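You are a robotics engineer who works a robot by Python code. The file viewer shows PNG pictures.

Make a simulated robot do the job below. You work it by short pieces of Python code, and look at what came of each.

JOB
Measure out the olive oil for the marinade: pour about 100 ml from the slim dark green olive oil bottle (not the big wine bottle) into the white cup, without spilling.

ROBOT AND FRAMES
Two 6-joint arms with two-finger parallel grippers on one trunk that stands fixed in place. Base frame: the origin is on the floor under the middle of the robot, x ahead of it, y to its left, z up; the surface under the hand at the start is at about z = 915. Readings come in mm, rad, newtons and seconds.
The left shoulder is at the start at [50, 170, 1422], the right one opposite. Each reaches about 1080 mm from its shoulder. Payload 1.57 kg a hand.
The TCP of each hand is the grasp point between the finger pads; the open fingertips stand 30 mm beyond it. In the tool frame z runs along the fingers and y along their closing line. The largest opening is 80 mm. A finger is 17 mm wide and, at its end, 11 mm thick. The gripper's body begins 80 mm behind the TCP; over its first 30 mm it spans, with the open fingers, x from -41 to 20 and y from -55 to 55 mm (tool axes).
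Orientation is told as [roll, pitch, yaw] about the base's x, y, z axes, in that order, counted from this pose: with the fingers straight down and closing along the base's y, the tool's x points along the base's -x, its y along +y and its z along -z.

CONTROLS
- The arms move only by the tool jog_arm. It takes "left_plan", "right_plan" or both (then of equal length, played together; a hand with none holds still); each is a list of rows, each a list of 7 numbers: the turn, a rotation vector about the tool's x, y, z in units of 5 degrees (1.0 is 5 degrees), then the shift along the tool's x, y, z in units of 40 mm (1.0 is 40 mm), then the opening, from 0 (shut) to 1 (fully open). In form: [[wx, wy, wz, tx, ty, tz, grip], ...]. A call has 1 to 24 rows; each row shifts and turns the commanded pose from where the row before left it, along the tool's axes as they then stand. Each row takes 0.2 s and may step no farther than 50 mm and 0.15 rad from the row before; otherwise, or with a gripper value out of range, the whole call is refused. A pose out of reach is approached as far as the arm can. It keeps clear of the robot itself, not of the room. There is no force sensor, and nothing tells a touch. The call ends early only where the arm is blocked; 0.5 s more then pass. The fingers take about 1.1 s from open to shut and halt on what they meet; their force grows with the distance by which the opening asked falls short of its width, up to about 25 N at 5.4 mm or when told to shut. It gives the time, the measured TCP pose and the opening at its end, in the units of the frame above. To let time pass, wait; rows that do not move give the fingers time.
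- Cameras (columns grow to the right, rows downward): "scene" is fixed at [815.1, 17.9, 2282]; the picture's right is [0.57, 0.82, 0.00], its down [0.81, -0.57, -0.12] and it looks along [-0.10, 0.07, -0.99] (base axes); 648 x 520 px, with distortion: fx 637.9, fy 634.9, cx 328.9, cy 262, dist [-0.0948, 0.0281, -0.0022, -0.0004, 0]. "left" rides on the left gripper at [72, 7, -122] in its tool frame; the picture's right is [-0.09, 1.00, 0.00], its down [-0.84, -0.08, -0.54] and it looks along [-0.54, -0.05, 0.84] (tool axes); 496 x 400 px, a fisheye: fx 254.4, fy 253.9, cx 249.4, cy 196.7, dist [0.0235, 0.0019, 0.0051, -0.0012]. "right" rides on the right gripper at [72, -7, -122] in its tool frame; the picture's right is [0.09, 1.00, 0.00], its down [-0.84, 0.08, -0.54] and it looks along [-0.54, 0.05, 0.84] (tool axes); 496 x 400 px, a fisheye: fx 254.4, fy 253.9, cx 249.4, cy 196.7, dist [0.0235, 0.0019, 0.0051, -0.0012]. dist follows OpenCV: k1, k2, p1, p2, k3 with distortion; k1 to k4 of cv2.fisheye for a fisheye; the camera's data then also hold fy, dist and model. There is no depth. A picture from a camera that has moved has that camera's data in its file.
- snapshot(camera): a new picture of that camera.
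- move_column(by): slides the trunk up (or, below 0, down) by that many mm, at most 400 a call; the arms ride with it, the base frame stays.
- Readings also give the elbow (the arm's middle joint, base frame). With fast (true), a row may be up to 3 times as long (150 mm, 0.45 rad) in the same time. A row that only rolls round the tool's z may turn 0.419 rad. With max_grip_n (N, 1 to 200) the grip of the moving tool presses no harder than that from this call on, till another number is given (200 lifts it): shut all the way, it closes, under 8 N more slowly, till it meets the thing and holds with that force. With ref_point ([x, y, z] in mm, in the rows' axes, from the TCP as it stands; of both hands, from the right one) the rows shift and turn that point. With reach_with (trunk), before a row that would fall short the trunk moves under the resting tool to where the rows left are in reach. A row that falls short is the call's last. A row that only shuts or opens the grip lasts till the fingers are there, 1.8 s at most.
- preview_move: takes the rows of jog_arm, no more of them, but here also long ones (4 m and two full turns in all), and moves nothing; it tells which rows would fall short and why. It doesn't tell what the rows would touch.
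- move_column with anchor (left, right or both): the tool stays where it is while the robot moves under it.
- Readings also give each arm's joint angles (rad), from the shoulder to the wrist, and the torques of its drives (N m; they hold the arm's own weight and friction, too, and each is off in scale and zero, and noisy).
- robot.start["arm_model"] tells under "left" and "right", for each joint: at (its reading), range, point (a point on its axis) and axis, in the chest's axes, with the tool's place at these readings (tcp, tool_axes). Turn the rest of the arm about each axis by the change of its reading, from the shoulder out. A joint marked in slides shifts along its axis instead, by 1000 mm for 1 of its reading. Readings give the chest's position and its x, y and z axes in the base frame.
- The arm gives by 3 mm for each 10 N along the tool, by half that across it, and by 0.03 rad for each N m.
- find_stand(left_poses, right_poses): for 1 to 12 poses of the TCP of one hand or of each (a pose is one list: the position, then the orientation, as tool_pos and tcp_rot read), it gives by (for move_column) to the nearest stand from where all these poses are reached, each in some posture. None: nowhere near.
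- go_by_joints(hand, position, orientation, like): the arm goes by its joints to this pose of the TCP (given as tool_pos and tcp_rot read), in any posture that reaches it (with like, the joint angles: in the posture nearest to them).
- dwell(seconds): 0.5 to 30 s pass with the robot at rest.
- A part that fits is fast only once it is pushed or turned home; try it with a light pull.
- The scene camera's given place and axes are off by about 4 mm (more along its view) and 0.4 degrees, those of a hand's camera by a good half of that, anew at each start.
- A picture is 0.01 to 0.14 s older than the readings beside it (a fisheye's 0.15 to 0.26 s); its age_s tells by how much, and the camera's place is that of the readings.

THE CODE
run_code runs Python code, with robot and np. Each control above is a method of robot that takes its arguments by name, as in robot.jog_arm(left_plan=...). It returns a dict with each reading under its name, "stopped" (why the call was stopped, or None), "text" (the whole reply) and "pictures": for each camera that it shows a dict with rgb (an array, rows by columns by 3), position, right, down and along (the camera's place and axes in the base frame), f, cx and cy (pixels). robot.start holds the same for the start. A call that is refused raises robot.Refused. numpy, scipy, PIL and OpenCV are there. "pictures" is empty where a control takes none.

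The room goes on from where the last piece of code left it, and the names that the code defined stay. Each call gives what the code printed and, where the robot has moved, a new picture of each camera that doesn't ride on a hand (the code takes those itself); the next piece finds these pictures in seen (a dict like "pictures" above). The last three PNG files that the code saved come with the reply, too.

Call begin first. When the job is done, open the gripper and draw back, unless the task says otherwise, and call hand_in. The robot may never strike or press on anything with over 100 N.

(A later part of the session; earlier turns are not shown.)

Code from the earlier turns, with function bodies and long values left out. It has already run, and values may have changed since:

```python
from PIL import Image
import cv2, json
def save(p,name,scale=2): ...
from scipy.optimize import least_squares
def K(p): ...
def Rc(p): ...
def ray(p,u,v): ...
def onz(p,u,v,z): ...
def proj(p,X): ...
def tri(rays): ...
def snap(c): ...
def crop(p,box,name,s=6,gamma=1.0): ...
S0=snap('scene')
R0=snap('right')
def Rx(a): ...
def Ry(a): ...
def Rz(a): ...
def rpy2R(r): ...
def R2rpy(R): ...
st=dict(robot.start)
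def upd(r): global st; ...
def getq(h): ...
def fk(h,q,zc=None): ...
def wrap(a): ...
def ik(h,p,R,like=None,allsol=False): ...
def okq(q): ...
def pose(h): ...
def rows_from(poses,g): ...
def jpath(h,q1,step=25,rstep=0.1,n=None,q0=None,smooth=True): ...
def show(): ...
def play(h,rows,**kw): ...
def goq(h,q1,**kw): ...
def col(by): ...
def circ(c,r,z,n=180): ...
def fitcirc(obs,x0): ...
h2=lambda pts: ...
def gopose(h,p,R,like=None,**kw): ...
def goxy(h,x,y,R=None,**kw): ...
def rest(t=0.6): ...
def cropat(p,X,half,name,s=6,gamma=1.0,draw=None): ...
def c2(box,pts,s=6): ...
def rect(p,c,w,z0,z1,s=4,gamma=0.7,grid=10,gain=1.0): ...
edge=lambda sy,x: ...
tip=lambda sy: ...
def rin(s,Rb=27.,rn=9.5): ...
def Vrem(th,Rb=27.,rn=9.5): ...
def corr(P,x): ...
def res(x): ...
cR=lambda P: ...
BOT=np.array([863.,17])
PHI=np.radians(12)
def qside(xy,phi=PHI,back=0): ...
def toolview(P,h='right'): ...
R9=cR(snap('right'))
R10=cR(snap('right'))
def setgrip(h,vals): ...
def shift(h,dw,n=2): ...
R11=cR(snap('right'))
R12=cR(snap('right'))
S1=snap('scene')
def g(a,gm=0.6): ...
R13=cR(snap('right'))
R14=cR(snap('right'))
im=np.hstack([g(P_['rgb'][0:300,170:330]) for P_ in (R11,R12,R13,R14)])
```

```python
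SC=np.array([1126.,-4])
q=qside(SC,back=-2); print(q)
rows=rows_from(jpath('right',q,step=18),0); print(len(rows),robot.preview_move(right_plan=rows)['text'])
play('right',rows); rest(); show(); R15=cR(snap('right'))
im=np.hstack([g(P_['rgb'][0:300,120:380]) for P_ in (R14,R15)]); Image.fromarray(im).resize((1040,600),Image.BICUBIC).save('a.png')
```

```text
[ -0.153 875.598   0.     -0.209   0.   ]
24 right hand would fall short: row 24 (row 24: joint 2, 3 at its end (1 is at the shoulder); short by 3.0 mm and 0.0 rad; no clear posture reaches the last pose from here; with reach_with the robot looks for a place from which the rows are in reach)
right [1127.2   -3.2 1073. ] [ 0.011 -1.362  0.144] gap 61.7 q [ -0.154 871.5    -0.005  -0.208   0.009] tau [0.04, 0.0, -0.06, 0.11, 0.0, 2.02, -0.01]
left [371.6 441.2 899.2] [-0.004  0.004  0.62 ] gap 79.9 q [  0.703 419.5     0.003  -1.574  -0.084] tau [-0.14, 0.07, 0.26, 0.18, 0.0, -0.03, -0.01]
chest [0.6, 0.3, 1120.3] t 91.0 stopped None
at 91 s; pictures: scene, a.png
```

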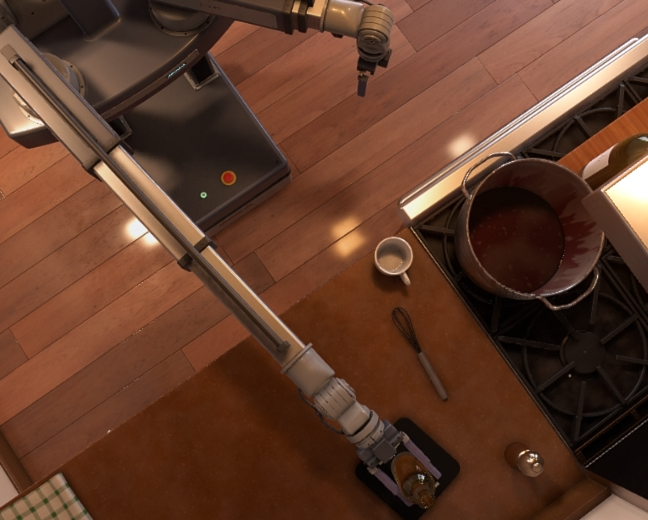

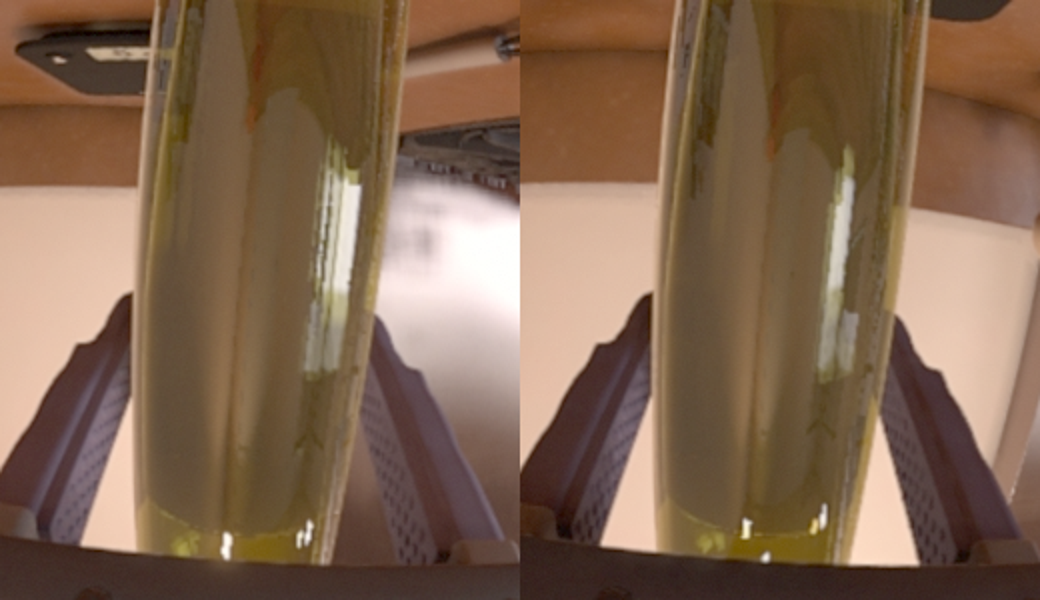

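```python
def line(): print(st['chest position'][2],st['right_tool_pos'],st['right_tcp_rot'],st['right_finger_gap'],st['right_joint torques'])
col(-22); rest(0.5); line()
for i in range(8):
    col(-2); rest(0.5); line()
    if st['right_joint torques'][5]<1.5: break
R16=cR(snap('right'))
im=np.hstack([g(P_['rgb'][0:300,120:380]) for P_ in (R15,R16)]); Image.fromarray(im).resize((1040,600),Image.BICUBIC).save('a.png')
```

```text
1097.2 [1124.7, -2.5, 1050.3] [0.011, -1.362, 0.144] 61.7 [0.13, 0.0, -0.25, -0.42, 0.01, 2.01, 0.0]
1096.0 [1124.5, -3.3, 1048.7] [0.011, -1.36, 0.144] 61.7 [0.13, 0.01, -0.2, -0.16, 0.0, 2.01, 0.0]
1094.1 [1123.8, -3.3, 1047.3] [0.011, -1.36, 0.144] 61.7 [-0.01, 0.01, 0.0, 0.04, -0.01, 2.01, 0.0]
1092.7 [1124.0, -3.7, 1044.7] [0.011, -1.36, 0.144] 61.7 [0.17, 0.01, -0.02, -0.43, -0.02, 2.01, 0.0]
1089.7 [1125.1, -3.2, 1042.8] [0.01, -1.36, 0.144] 61.7 [0.18, 0.0, -0.2, -0.02, -0.01, 2.01, 0.01]
1088.2 [1124.1, -2.7, 1043.0] [0.01, -1.367, 0.145] 61.7 [0.58, 0.01, -1.79, -2.86, -0.05, -1.0, 0.02]
at 98 s; pictures: scene, a.png
```

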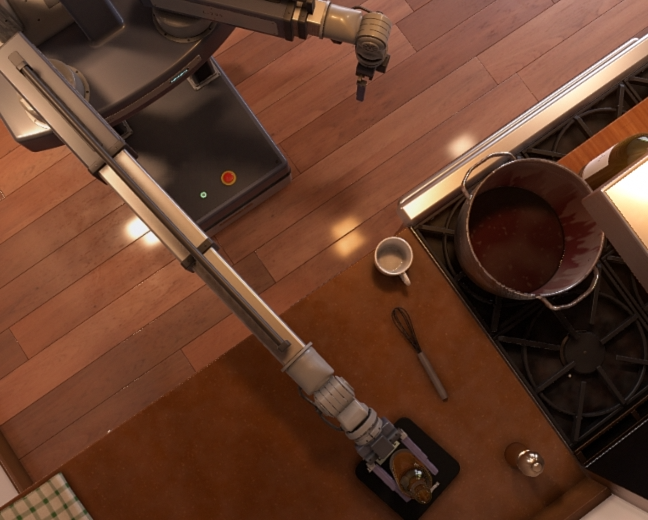

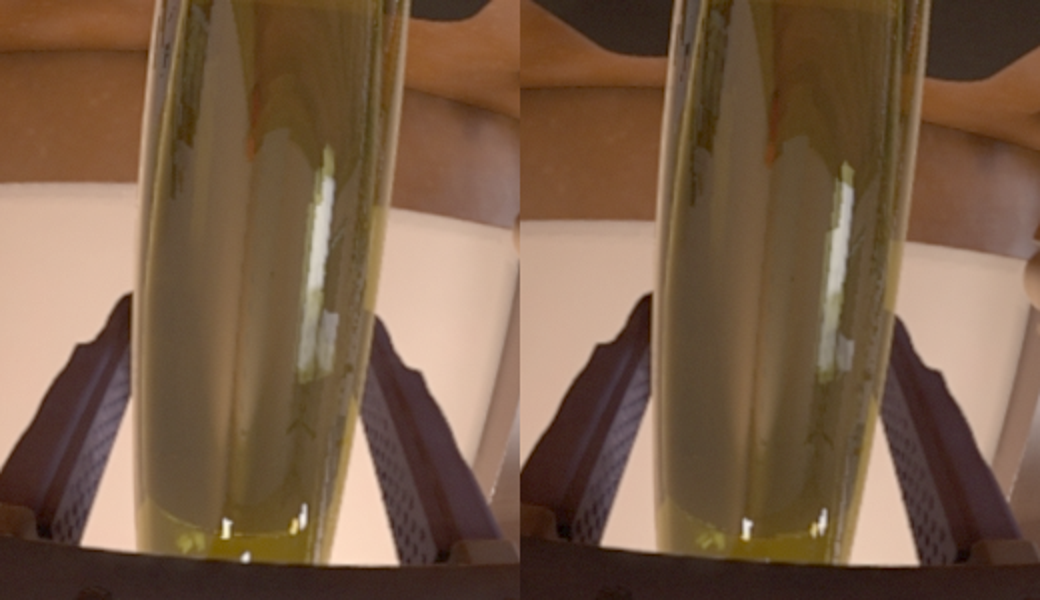

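```python
setgrip('right',[0.7,0.75,0.8,0.85,0.9,1,1]); rest(0.5); line()
QS=getq('right'); ZS=st['chest position'][2]
q=QS.copy(); q[1]-=110; q[2]=0;q[4]=0; goq('right',q,step=15); rest(1.5); show()
S2=snap('scene'); crop(S2,(340,400,480,520),'b.png',6,0.7); R17=cR(snap('right')); save(R17,'a.png')
```

```text
1087.8 [1124.1, -3.0, 1040.3] [-0.002, -1.358, 0.153] 79.8 [0.1, 0.01, 0.01, -0.26, -0.01, 0.84, 0.01]
right [1016.   -21.4 1040.2] [-0.005 -1.359  0.166] gap 79.8 q [ -0.15  761.5     0.045  -0.211  -0.047] tau [0.15, -0.01, 0.15, -0.28, 0.01, 0.85, 0.0]
left [370.3 442.6 867.2] [-0.006  0.004  0.62 ] gap 79.9 q [  0.703 419.5     0.003  -1.574  -0.084] tau [-0.06, 0.1, 0.16, -0.04, 0.03, -0.01, -0.01]
chest [0.3, 0.2, 1087.8] t 106.0 stopped None
at 106 s; pictures: scene, b.png, a.png
```

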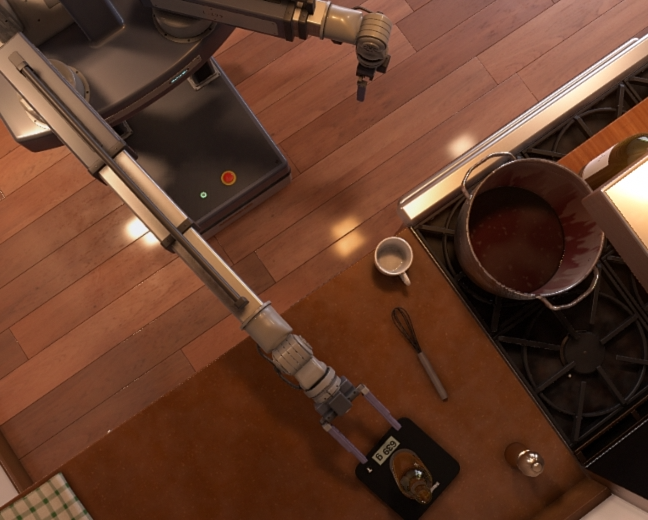

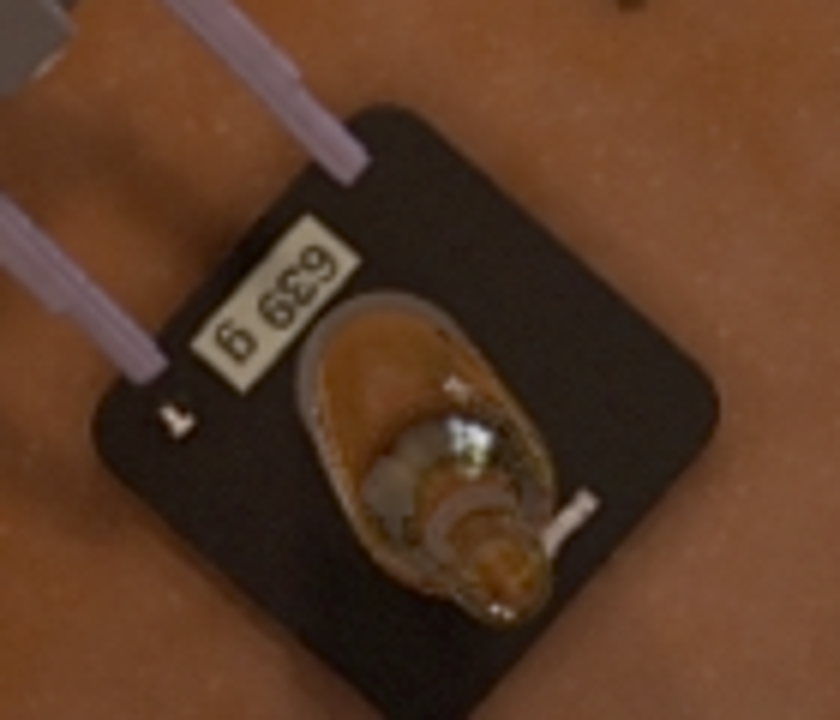

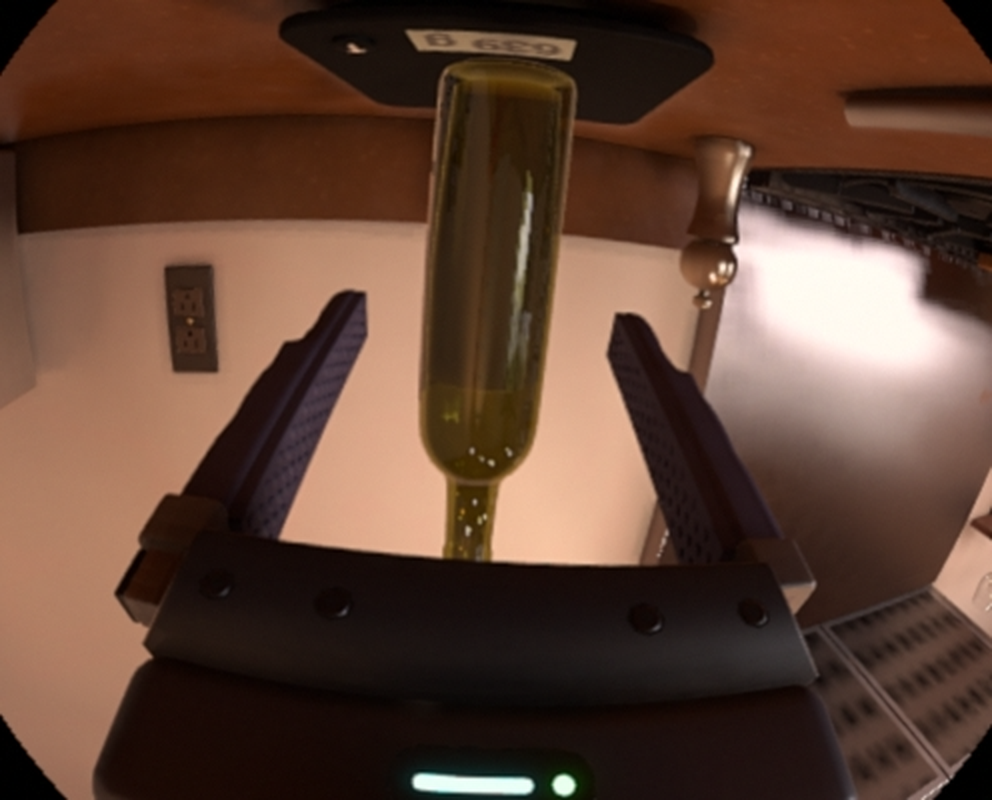

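```python
def disp(P,z=932.5,s=8):
    c=np.array([1070,-16.]); e1=np.array([0.2,-0.98]); e2=np.array([0.98,0.2])
    U,V=np.meshgrid(np.arange(-45,45,1/s),np.arange(25,-25,-1/s)); XY=c+U[...,None]*e1+V[...,None]*e2
    X=np.concatenate([XY,np.full(U.shape+(1,),z)],-1); uv=proj(P,X.reshape(-1,3)).reshape(*U.shape,2).astype(np.float32)
    return g(cv2.remap(P['rgb'],uv[...,0],uv[...,1],cv2.INTER_CUBIC),0.8)
Image.fromarray(np.hstack([disp(S2),disp(R17)])).save('a.png')
Image.fromarray(rect(R17,[1122,-3.5],50,920,1200,3)).save('b.png')
q=QS.copy(); q[2]=0;q[4]=0;q[3]=-PHI; q[1]=870.5; goq('right',q,step=12); rest(); show()
R18=cR(snap('right')); Image.fromarray(rect(R18,pose('right')[0][:2],70,960,1130,4)).save('c.png')
```

```text
right [1125.2   -1.  1041.4] [-0.009 -1.36   0.161] gap 79.8 q [ -0.157 871.5    -0.024  -0.211   0.023] tau [-0.05, -0.01, 0.2, 0.34, -0.01, 0.84, 0.0]
left [370.4 442.6 867.1] [-0.006  0.004  0.62 ] gap 79.9 q [  0.703 419.5     0.003  -1.574  -0.084] tau [-0.01, 0.1, 0.22, 0.17, 0.02, 0.0, -0.01]
chest [0.4, 0.2, 1087.8] t 110.2 stopped None
at 110 s; pictures: scene, a.png, b.png, c.png
```

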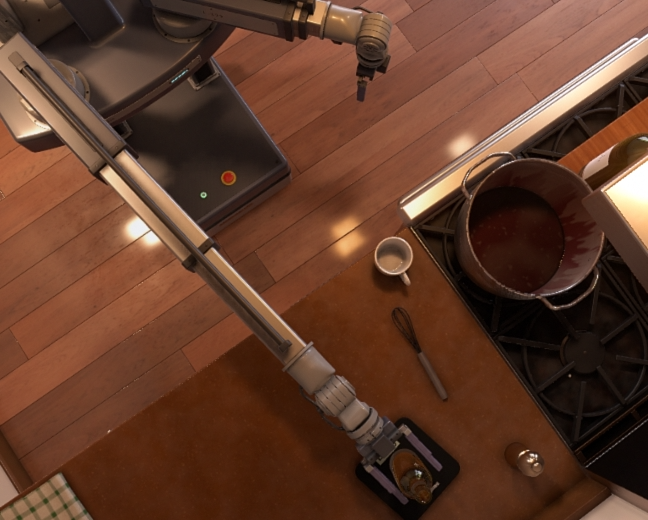

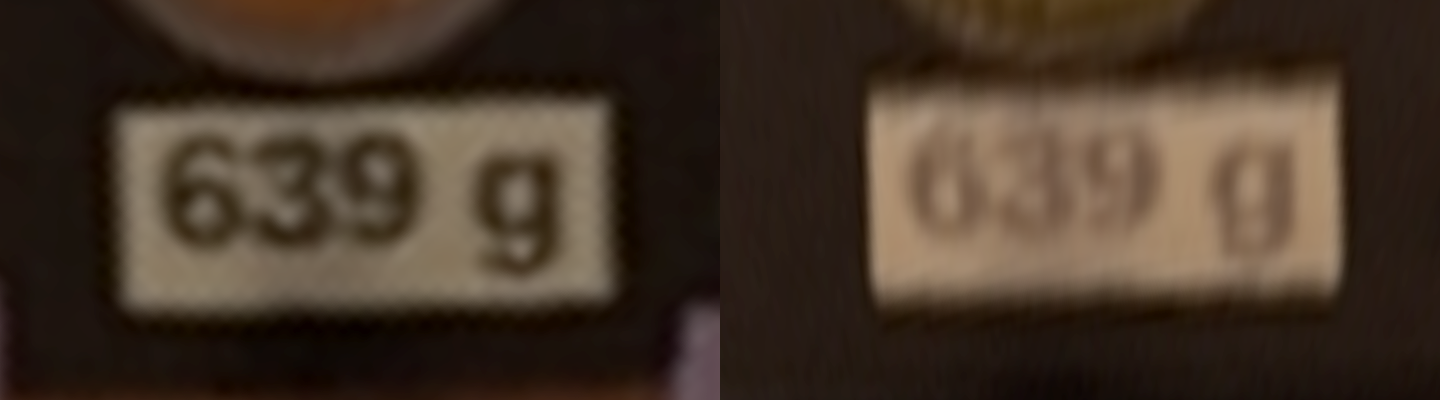

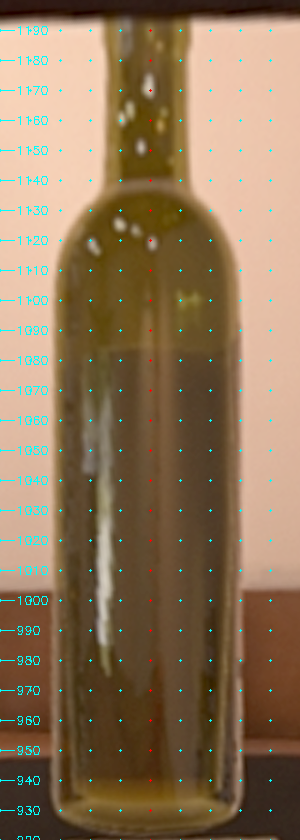

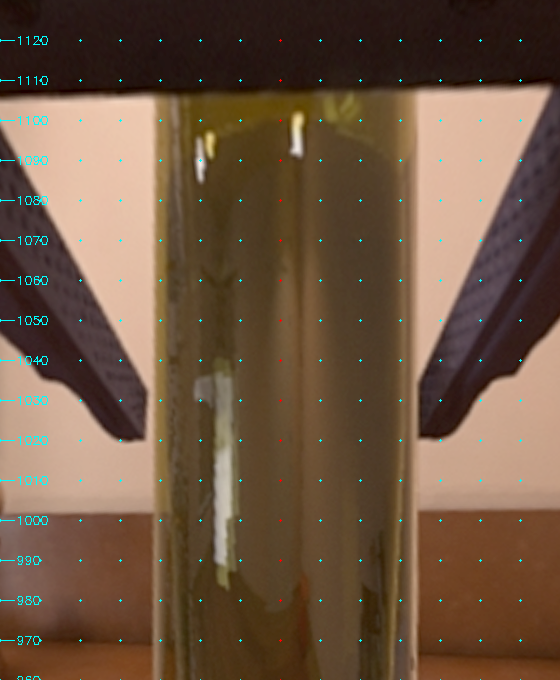

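```python
setgrip('right',[0.9,0.83,0.78,0.73,0.68,0.0]); rest(2); line()
R19=cR(snap('right')); GP,GR=pose('right')
col(40); rest(1.5); line(); R20=cR(snap('right'))
im=np.hstack([g(P_['rgb'][0:300,120:380]) for P_ in (R19,R20)]); Image.fromarray(im).resize((1040,600),Image.BICUBIC).save('a.png')
```

```text
1087.8 [1123.0, -1.1, 1039.6] [-0.006, -1.357, 0.159] 61.7 [-1.75, 0.0, 1.05, 1.43, 0.07, 0.64, 0.01]
1126.9 [1124.5, -1.5, 1080.1] [-0.005, -1.361, 0.156] 61.7 [0.07, 0.0, 0.04, 0.32, -0.01, 2.02, 0.0]
at 117 s; pictures: scene, a.png
```

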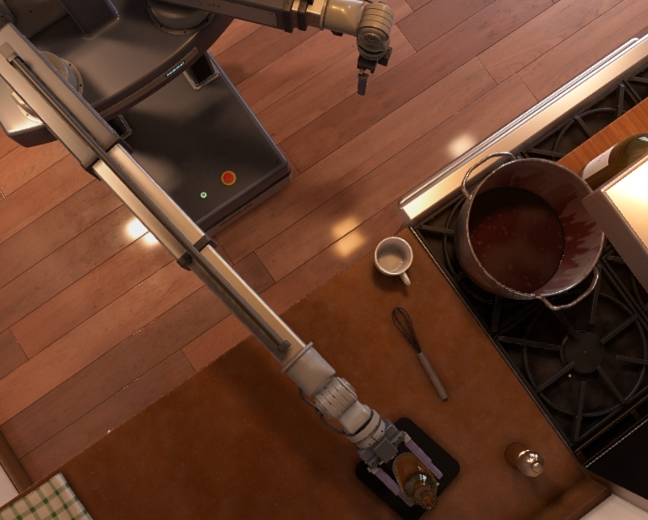

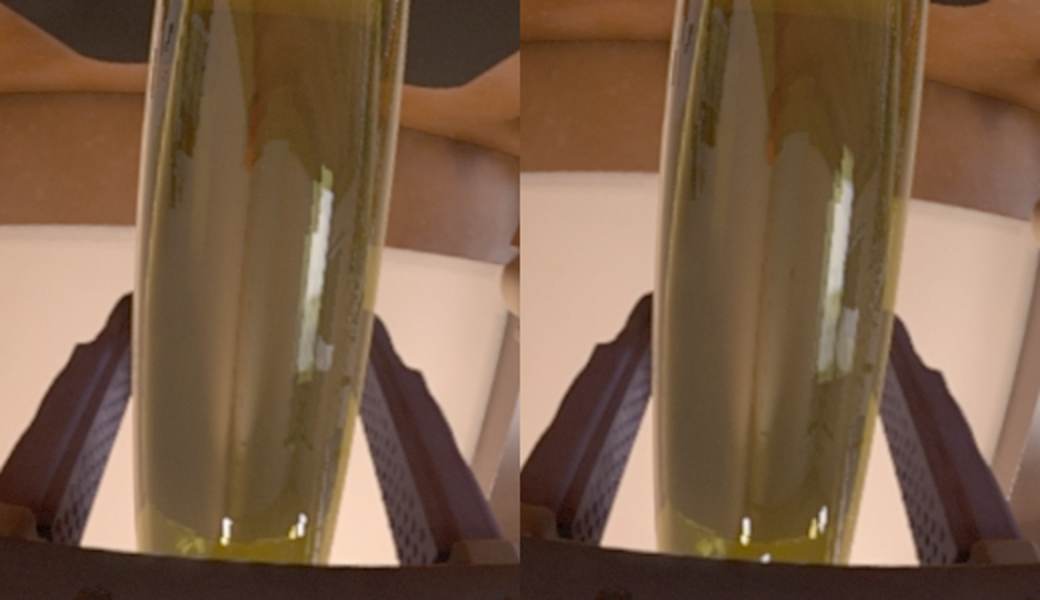

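```python
goq('right',qside(BOT,back=-2),step=18); col(1166-st['chest position'][2])
goq('left',[0.25,410,0,-1.571,-0.08]); goq('left',[0.25,410,0,-1.2,2.95],rstep=0.14); goq('left',[0.08,410,0,-0.38,2.95]); rest(); show()
L2=snap('left'); save(L2,'a.png'); print(L2['position'],L2['along'])
```

```text
right [ 866.1   18.9 1120.6] [-0.003 -1.363  0.234] gap 61.7 q [ -0.225 620.5     0.016  -0.206  -0.017] tau [0.08, 0.0, 0.0, 0.34, 0.02, 2.01, -0.01]
left [ 662.8  219.  1084.1] [-0.445  1.15   2.74 ] gap 79.9 q [  0.08  410.5     0.003  -0.379   2.946] tau [0.19, 0.07, -0.13, -0.18, 0.03, 0.88, 0.0]
chest [1.5, 0.3, 1165.8] t 138.1 stopped None
[ 576.6  191.7 1195.4] [ 0.574  0.197 -0.795]
at 138 s; pictures: scene, a.png
```

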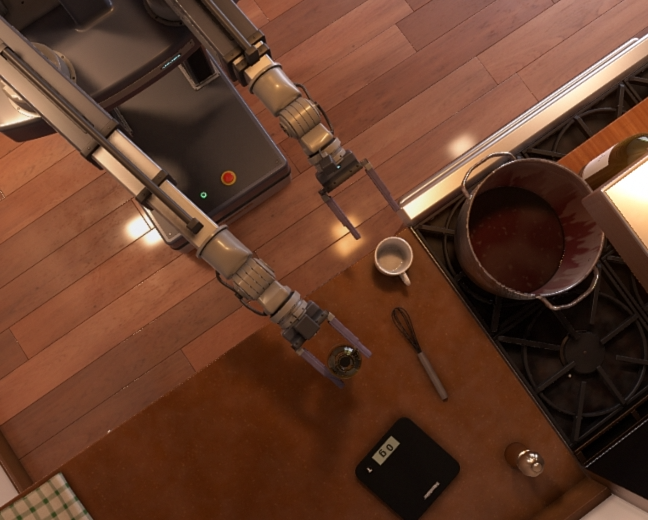

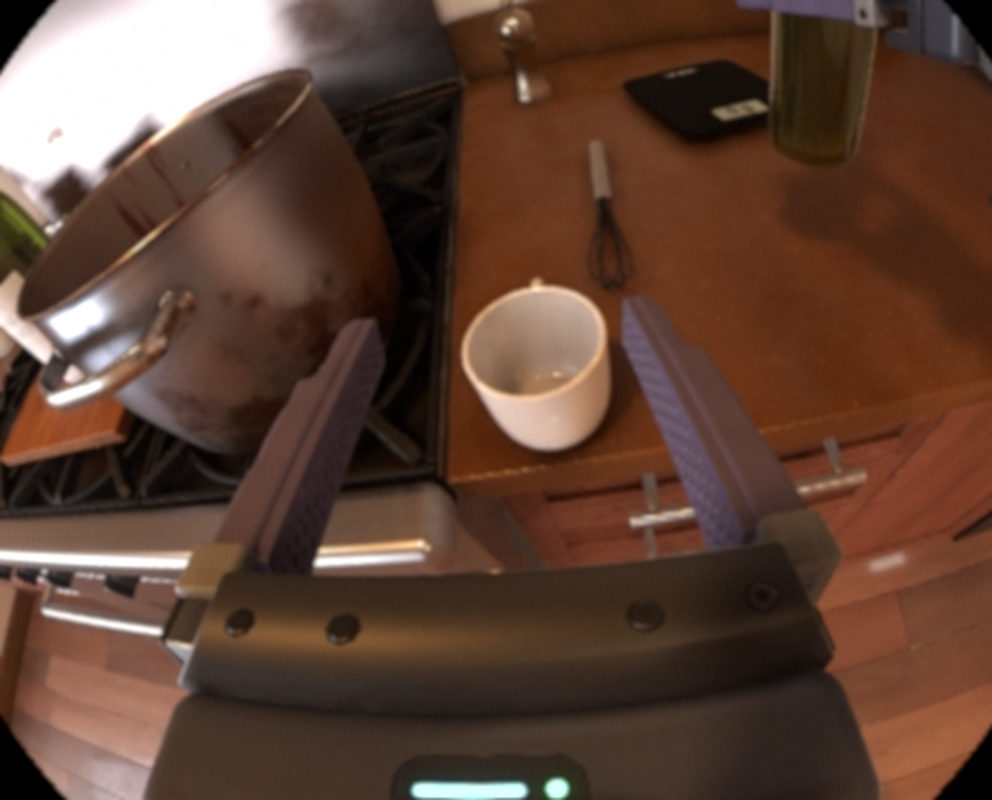

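```python
CUP=np.array([752.5,224.]); ZR=990.5
bt=GR.T@np.array([0,0,1.]); ot=np.array([0,0,-2.]); GH=110.   # axis in tool frame, axis point, grip height
def bottle(p,R):
    b=R@bt; o=p+R@ot; m=o+(278-GH)*b; base=o-GH*b
    dn=np.array([0,0,-1.])+b*b[2]; dn/=max(np.linalg.norm(dn),1e-9)
    return dict(b=b,mouth=m,base=base,lip=m+10*dn,low=base+31*dn,th=np.degrees(np.arccos(b[2])),az=np.degrees(np.arctan2(b[1],b[0])),dn=dn)
def Rup():  # tool orientation with the bottle upright, approach along +x
    z=bt; x=np.array([0,0,1.])-z*z[2]; x/=np.linalg.norm(x); return np.stack([x,np.cross(z,x),z])
def Rpour(th,al,psi): return Rz(np.radians(al))@Ry(np.radians(th))@Rz(np.radians(psi))@Rup()
def pourpose(th,al,psi,lipxy,zc=None):
    zc=st['chest position'][2] if zc is None else zc
    R=Rpour(th,al,psi); p=np.array([0,0,zc+220*R[2,2]]); B=bottle(p,R); p[:2]+=np.array(lipxy)-B['lip'][:2]; return p,R
from scipy.optimize import brentq
def psifor(th,al,zlip,zc=None): return brentq(lambda s:bottle(*pourpose(th,al,s,[0,0],zc))['lip'][2]-zlip,-100,-5)
AL=110; U=np.array([np.cos(np.radians(AL)),np.sin(np.radians(AL))]); LIP=CUP-7*U
print(bottle(*pose('right')))
for th,psi,back in [(1,-97,215),(20,-90,150),(40,-80,80),(55,-70,30),(65,-60,5),(72,-52,0),(78,-48,0),(82,-46,0),(86,-43,0),(88,-41,0)]:
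    p,R=pourpose(th,AL,psi,LIP-back*U); B=bottle(p,R); print(th,psi,'tcp',p,'lip',B['lip'],'low',B['low'],'q',ik('right',p,R)[0])
cropat(L2,[*CUP,970],55,'a.png',8,draw=[circ(CUP,39.3,ZR,60),circ(CUP,35.6,ZR,60),circ(CUP,23,921,40),circ(CUP,35,951,60)])
```

```text
{'b': array([-0.006, -0.002,  1.   ]), 'mouth': array([ 863.239,   18.114, 1289.01 ]), 'base': array([ 864.821,   18.673, 1011.015]), 'lip': array([ 853.811,   14.782, 1288.949]), 'low': array([ 835.593,    8.344, 1010.828]), 'th': np.float64(0.3456505245074705), 'az': np.float64(-160.53621327848253), 'dn': array([-0.943, -0.333, -0.006])}
1 -97 tcp [ 834.758    3.67  1119.588] lip [ 828.428   15.388 1287.808] low [ 822.907   30.56  1009.483] q [ -0.216 588.744   0.031  -0.212  -0.051]
20 -90 tcp [ 830.95    14.176 1121.938] lip [ 806.197   76.468 1276.785] low [ 831.968    5.664 1008.368] q [ -0.216 587.153   0.28   -0.209  -0.644]
40 -80 tcp [ 823.623   34.219 1106.046] lip [ 782.256  142.247 1228.857] low [ 837.871  -10.555 1002.398] q [ -0.228 589.507   0.383  -0.297  -1.118]
55 -70 tcp [ 815.898   55.185 1078.794] lip [ 765.155  189.231 1167.754] low [838.921 -13.441 991.098] q [ -0.259 597.276   0.249  -0.42   -1.267]
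65 -60 tcp [ 811.706   66.281 1048.649] lip [ 756.604  212.724 1111.651] low [839.742 -15.695 975.131] q [ -0.282 611.923   0.133  -0.567  -1.346]
72 -52 tcp [ 812.056   64.874 1025.492] lip [ 754.894  217.422 1069.172] low [843.103 -24.929 963.293] q [ -0.292 628.188   0.044  -0.692  -1.397]
78 -48 tcp [ 813.223   61.412 1015.382] lip [ 754.894  217.422 1041.897] low [846.405 -34.001 963.556] q [ -0.306 637.301  -0.059  -0.754  -1.403]
82 -46 tcp [ 813.671   60.046 1011.412] lip [ 754.894  217.422 1026.294] low [848.051 -38.524 966.808] q [ -0.319 642.068  -0.134  -0.787  -1.398]
86 -43 tcp [ 813.815   59.435 1005.692] lip [ 754.894  217.422 1008.891] low [849.243 -41.8   968.55 ] q [ -0.334 649.808  -0.206  -0.838  -1.396]
88 -41 tcp [ 813.77    59.41  1002.014] lip [754.894 217.422 999.372] low [849.667 -42.965 968.683] q [ -0.343 655.276  -0.24   -0.873  -1.398]
at 138 s; pictures: a.png
```

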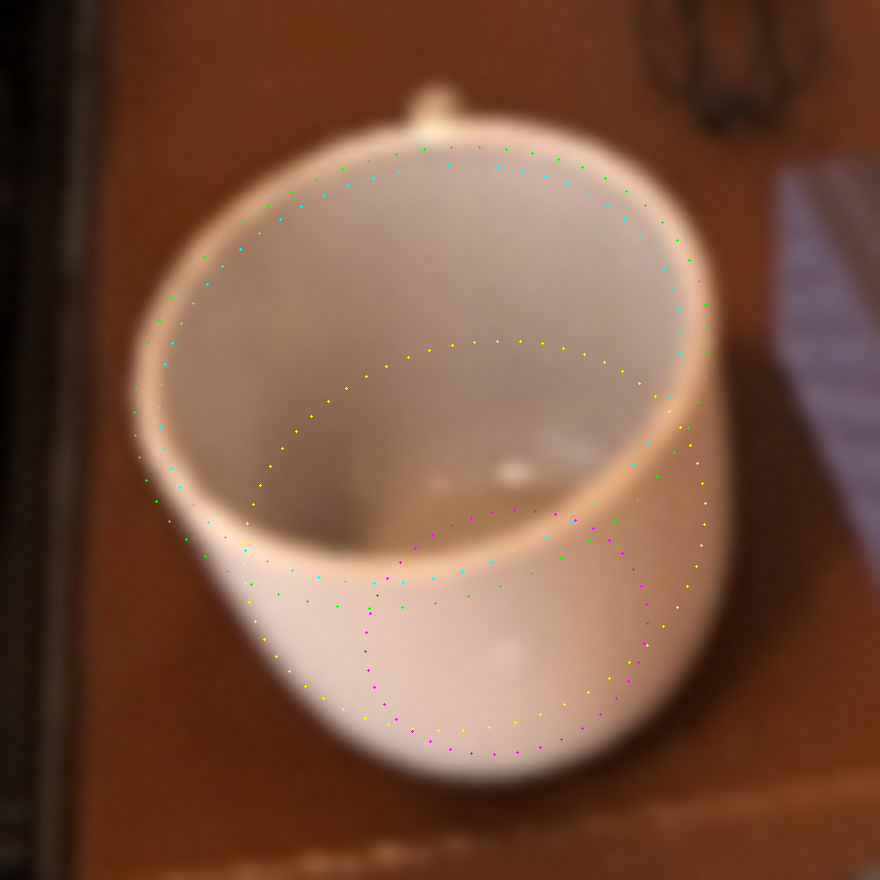

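```python
bxL,_=cropat(L2,[*CUP,970],55,None,8)
po=c2(bxL,[(131,390),(440,116),(716,300),(390,583),(220,215),(640,172),(620,495),(200,520)],8)
def res(x):
    Q=corr(L2,np.r_[x,0,0,0]); return [np.hypot(*(onz(Q,u,v,ZR)[:2]-CUP))-39.5 for u,v in po]+list(x/6)
s=least_squares(res,np.zeros(3)); XL=np.r_[s.x,0,0,0]; print(XL,s.fun)
cL=lambda P:corr(P,XL)
def bmodel(p,R,ss=(0,60,176,205,240,278),rr=(31,31,31,14,13,13)):
    B=bottle(p,R); b=B['b']; e1=B['dn']; e2=np.cross(b,e1); t=np.linspace(0,2*np.pi,36,endpoint=False)
    return np.vstack([B['base']+s*b+r*(np.cos(t)[:,None]*e1+np.sin(t)[:,None]*e2) for s,r in zip(ss,rr)])
KEY=[(1,-97,215),(20,-90,150),(40,-80,80),(55,-70,30),(65,-60,5),(72,-52,0),(78,-46,0)]
def keyq(th):
    k=np.array(KEY,float); psi=np.interp(th,k[:,0],k[:,1]); back=np.interp(th,k[:,0],k[:,2])
    return ik('right',*pourpose(th,AL,psi,LIP-back*U))[0]
def tiltpath(t0,t1,n):
    ts=t0+(t1-t0)*(1-np.cos(np.pi*np.linspace(0,1,n+1)))/2
    qs=[keyq(t) for t in ts]; e=getq('right')-qs[0]
    return [fk('right',q+e*(1-i/n)) for i,q in enumerate(qs)]
goq('right',keyq(1),step=10)
play('right',rows_from(tiltpath(1,40,24),0)); rest(); line(); Ra=cR(snap('right'))
play('right',rows_from(tiltpath(40,65,24),0)); rest(1); line(); Rb=cR(snap('right'))
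print(bottle(*pose('right')))
L3=cL(snap('left')); S3=snap('scene'); M=bmodel(*pose('right'))
cropat(L3,[770,150,1060],150,'a.png',3,0.8,draw=[M,circ(CUP,39.3,ZR,60)])
cropat(S3,[790,110,1060],110,'b.png',4,0.8,draw=[M,circ(CUP,39.3,ZR,60)])
im=np.hstack([g(P_['rgb'][0:300,120:380]) for P_ in (R20,Ra,Rb)]); Image.fromarray(im).resize((1560,600),Image.BICUBIC).save('c.png')
```

```text
[-0.263  3.545  2.588  0.     0.     0.   ] [ 0.238  0.712  0.057  0.374 -0.129 -0.598  0.271 -0.553 -0.044  0.591  0.431]
1168.2 [823.7, 35.1, 1106.5] [-1.16, -0.807, 1.607] 61.7 [-0.27, 0.01, -0.22, 0.48, 0.13, 1.82, -0.06]
1168.2 [812.6, 66.3, 1050.0] [-0.974, -0.321, 1.722] 61.7 [0.14, 0.02, -0.07, 0.41, 0.04, 1.73, -0.09]
{'b': array([-0.307,  0.853,  0.422]), 'mouth': array([ 759.485,  208.986, 1122.043]), 'base': array([ 844.76 ,  -28.118, 1004.594]), 'lip': array([ 758.055,  212.961, 1112.979]), 'low': array([840.328, -15.794, 976.496]), 'th': np.float64(65.00887347857777), 'az': np.float64(109.78137668437903), 'dn': array([-0.143,  0.398, -0.906])}
at 151 s; pictures: scene, a.png, b.png, c.png
```

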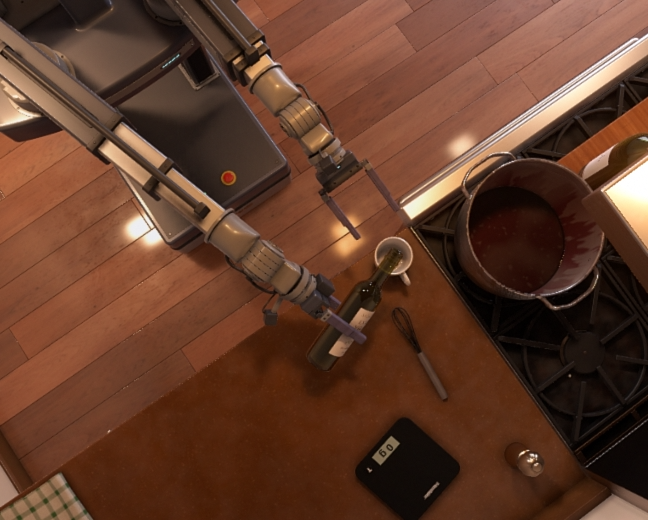

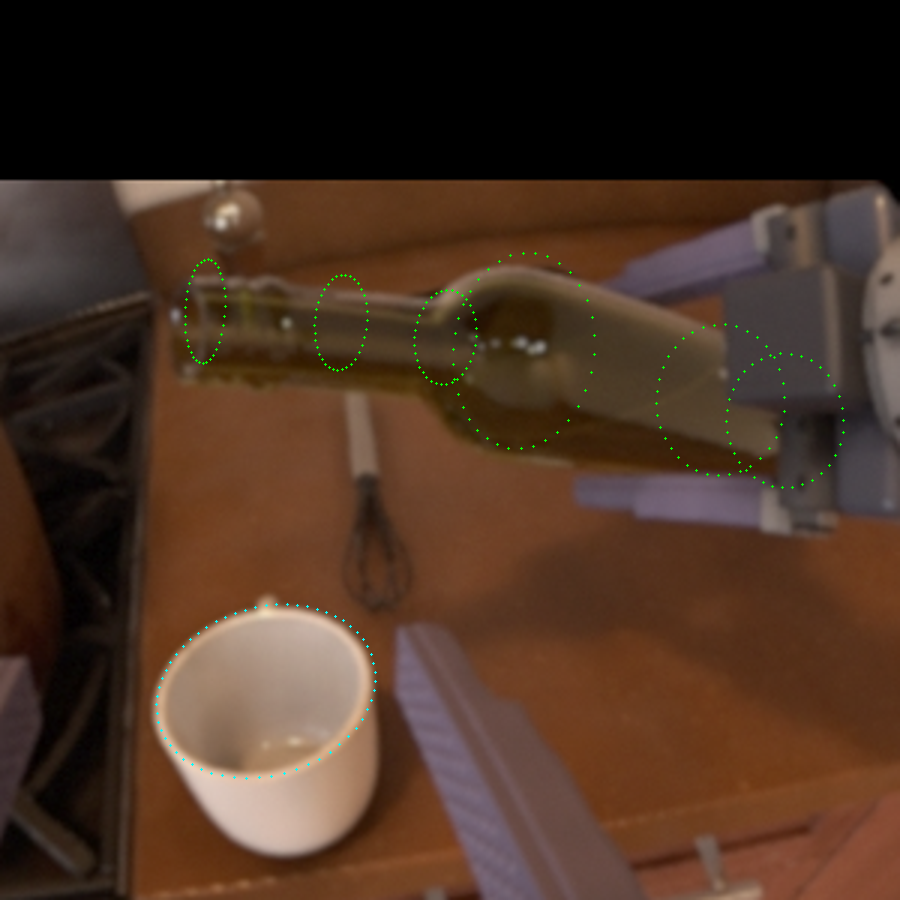

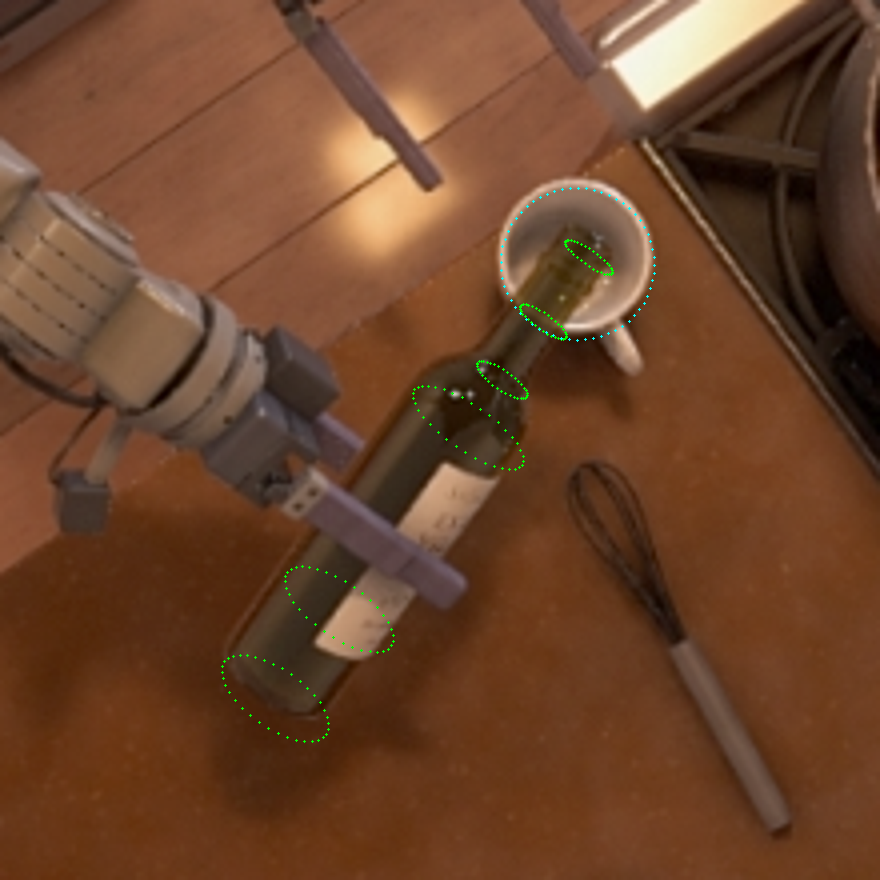

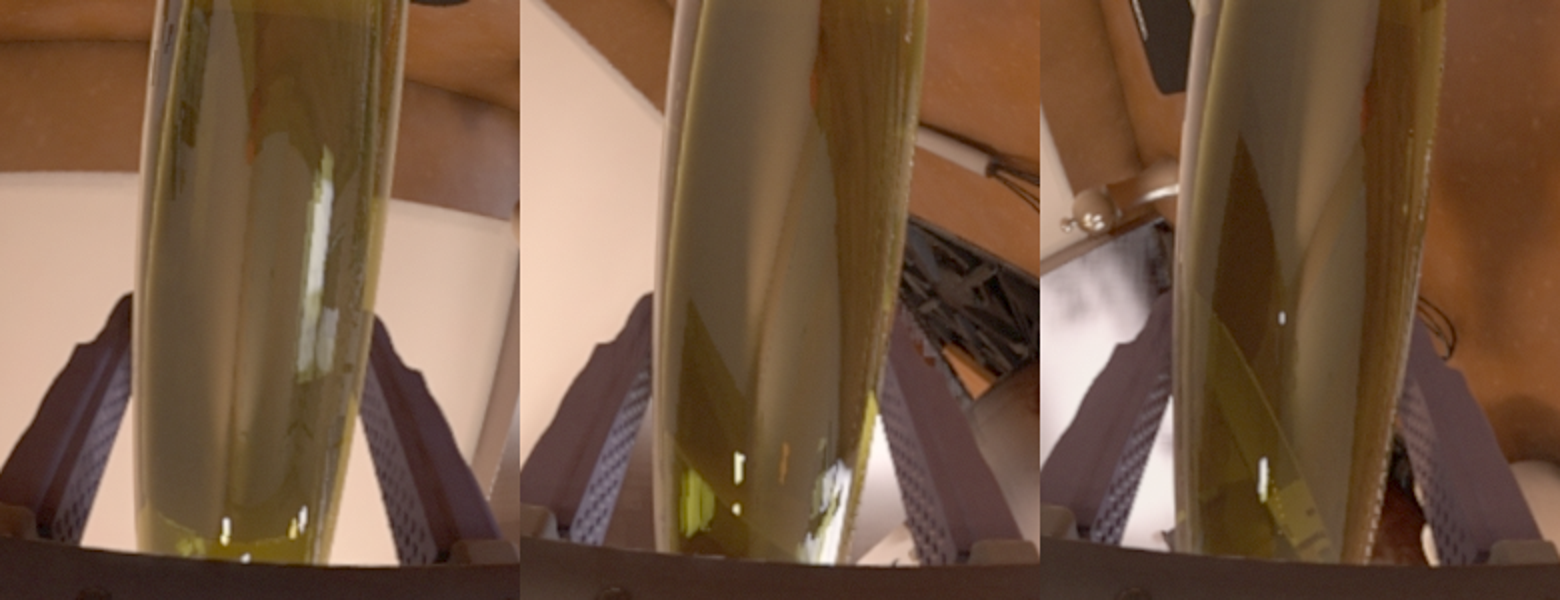

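```python
GH=108.
ZL=1017.
def pp(th,zl=None):
    return pourpose(th,AL,psifor(th,AL,ZL if zl is None else zl),LIP)
play('right',rows_from(tiltpath(65,74,14),0))
q=ik('right',*pp(77,1030))[0]; print(q); goq('right',q,n=14); rest(1); line()
B=bottle(*pose('right')); print(B)
L4=cL(snap('left')); S4=snap('scene'); M=bmodel(*pose('right'))
cropat(L4,[760,190,1010],100,'a.png',5,0.8,draw=[M,circ(CUP,39.3,ZR,60)])
cropat(S4,[770,170,1010],70,'b.png',6,0.8,draw=[M,circ(CUP,39.3,ZR,60)])
```

```text
[ -0.295 655.795  -0.008  -0.871  -1.46 ]
1166.8 [813.9, 60.0, 997.2] [-0.7, -0.058, 1.785] 61.7 [0.08, 0.02, 0.14, -0.03, -0.1, 1.34, -0.06]
{'b': array([-0.338,  0.915,  0.219]), 'mouth': array([ 755.204,  215.225, 1036.037]), 'base': array([849.161, -39.203, 975.025]), 'lip': array([ 754.443,  217.284, 1026.281]), 'low': array([846.805, -32.821, 944.78 ]), 'th': np.float64(77.32219932911458), 'az': np.float64(110.26871910857243), 'dn': array([-0.076,  0.206, -0.976])}
at 158 s; pictures: scene, a.png, b.png
```

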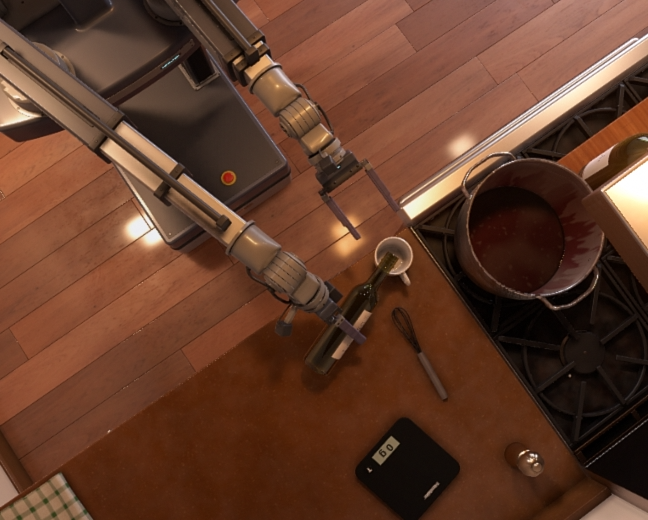

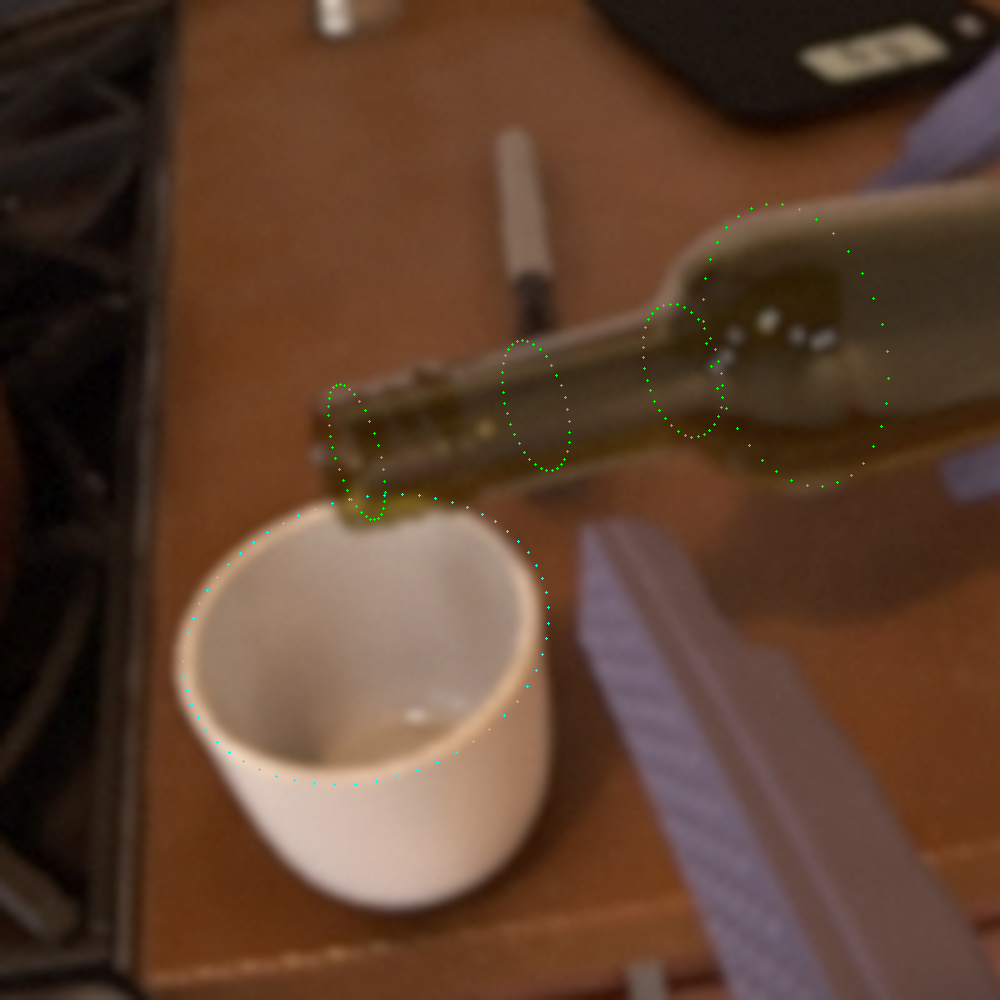

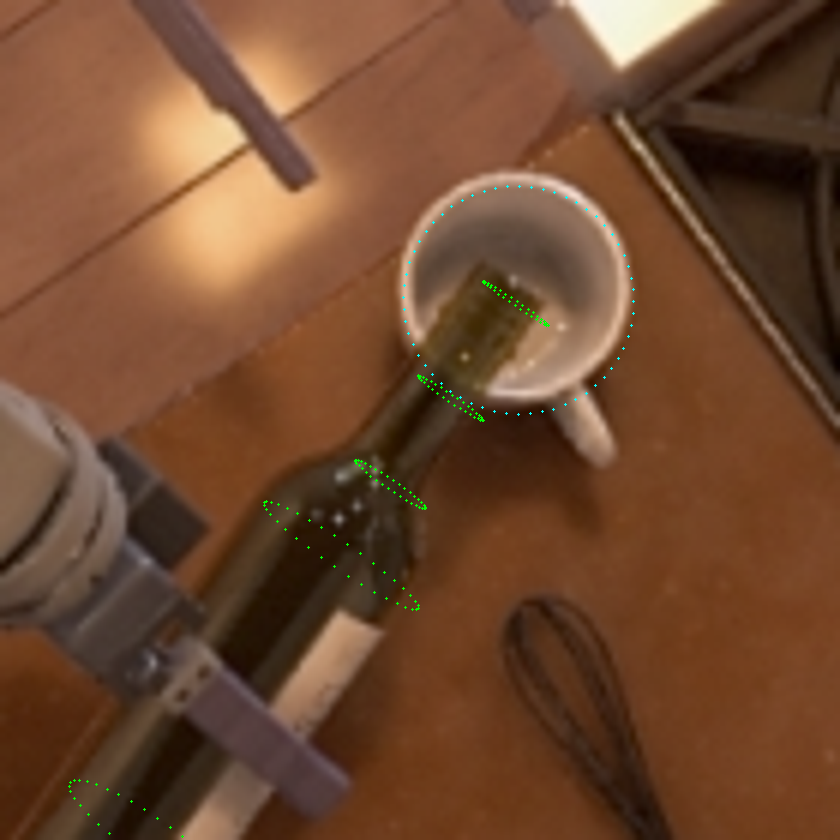

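```python
LP=cL(L2)
def withrgb(P): 
    Q=dict(LP); Q['rgb']=P['rgb']; return Q
ZS_=np.array([921,925,930,940,950,960,990.5]); RS_=np.array([23,29,32,34,35,35.4,35.7])
rcup=lambda z:np.interp(z,ZS_,RS_)
def Vcup(z):
    zz=np.arange(921,z,.1); return (np.pi*rcup(zz)**2).sum()*.1/1000
zs=np.arange(921,986,.5); azs=np.radians(np.arange(-50,71,2))
Xw=np.array([[[CUP[0]+rcup(z)*np.cos(a),CUP[1]+rcup(z)*np.sin(a),z] for a in azs] for z in zs])
UVw=proj(LP,Xw.reshape(-1,3)).reshape(len(zs),len(azs),2).astype(np.float32)
def wall(P): return cv2.remap(P['rgb'],UVw[...,0],UVw[...,1],cv2.INTER_LINEAR).astype(float)
W0=wall(L4)
def tile(P,draw=None,s=3): return cropat(withrgb(P),[*CUP,985],62,None,s,0.9,draw=draw)[1]
def sheet(ims,labels,name,nc=4):
    ims=[im.copy() for im in ims]
    for im,l in zip(ims,labels): cv2.putText(im,l,(5,16),0,0.55,(0,255,255),1)
    while len(ims)%nc: ims.append(np.zeros_like(ims[0]))
    Image.fromarray(np.vstack([np.hstack(ims[i:i+nc]) for i in range(0,len(ims),nc)])).save(name)
sheet([tile(L4,[circ(CUP,39.3,ZR,60),Xw[::10,::3].reshape(-1,3)],6),cv2.resize(W0[::-1,::-1].astype(np.uint8),(744,744))],['',''],'a.png',2)
print([(z,round(Vcup(z),1)) for z in range(925,960,5)])
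print(W0[::10,30])
```

```text
[(925, np.float64(8.5)), (930, np.float64(23.1)), (935, np.float64(39.7)), (940, np.float64(57.3)), (945, np.float64(75.7)), (950, np.float64(94.7)), (955, np.float64(114.0))]
[[148. 108.  78.]
 [147. 116.  95.]
 [140. 111.  93.]
 [138. 111.  93.]
 [138. 111.  94.]
 [142. 115.  96.]
 [145. 116.  97.]
 [146. 118.  99.]
 [148. 119. 102.]
 [149. 121. 103.]
 [151. 124. 105.]
 [153. 127. 108.]
 [157. 131. 112.]]
at 158 s; pictures: a.png
```

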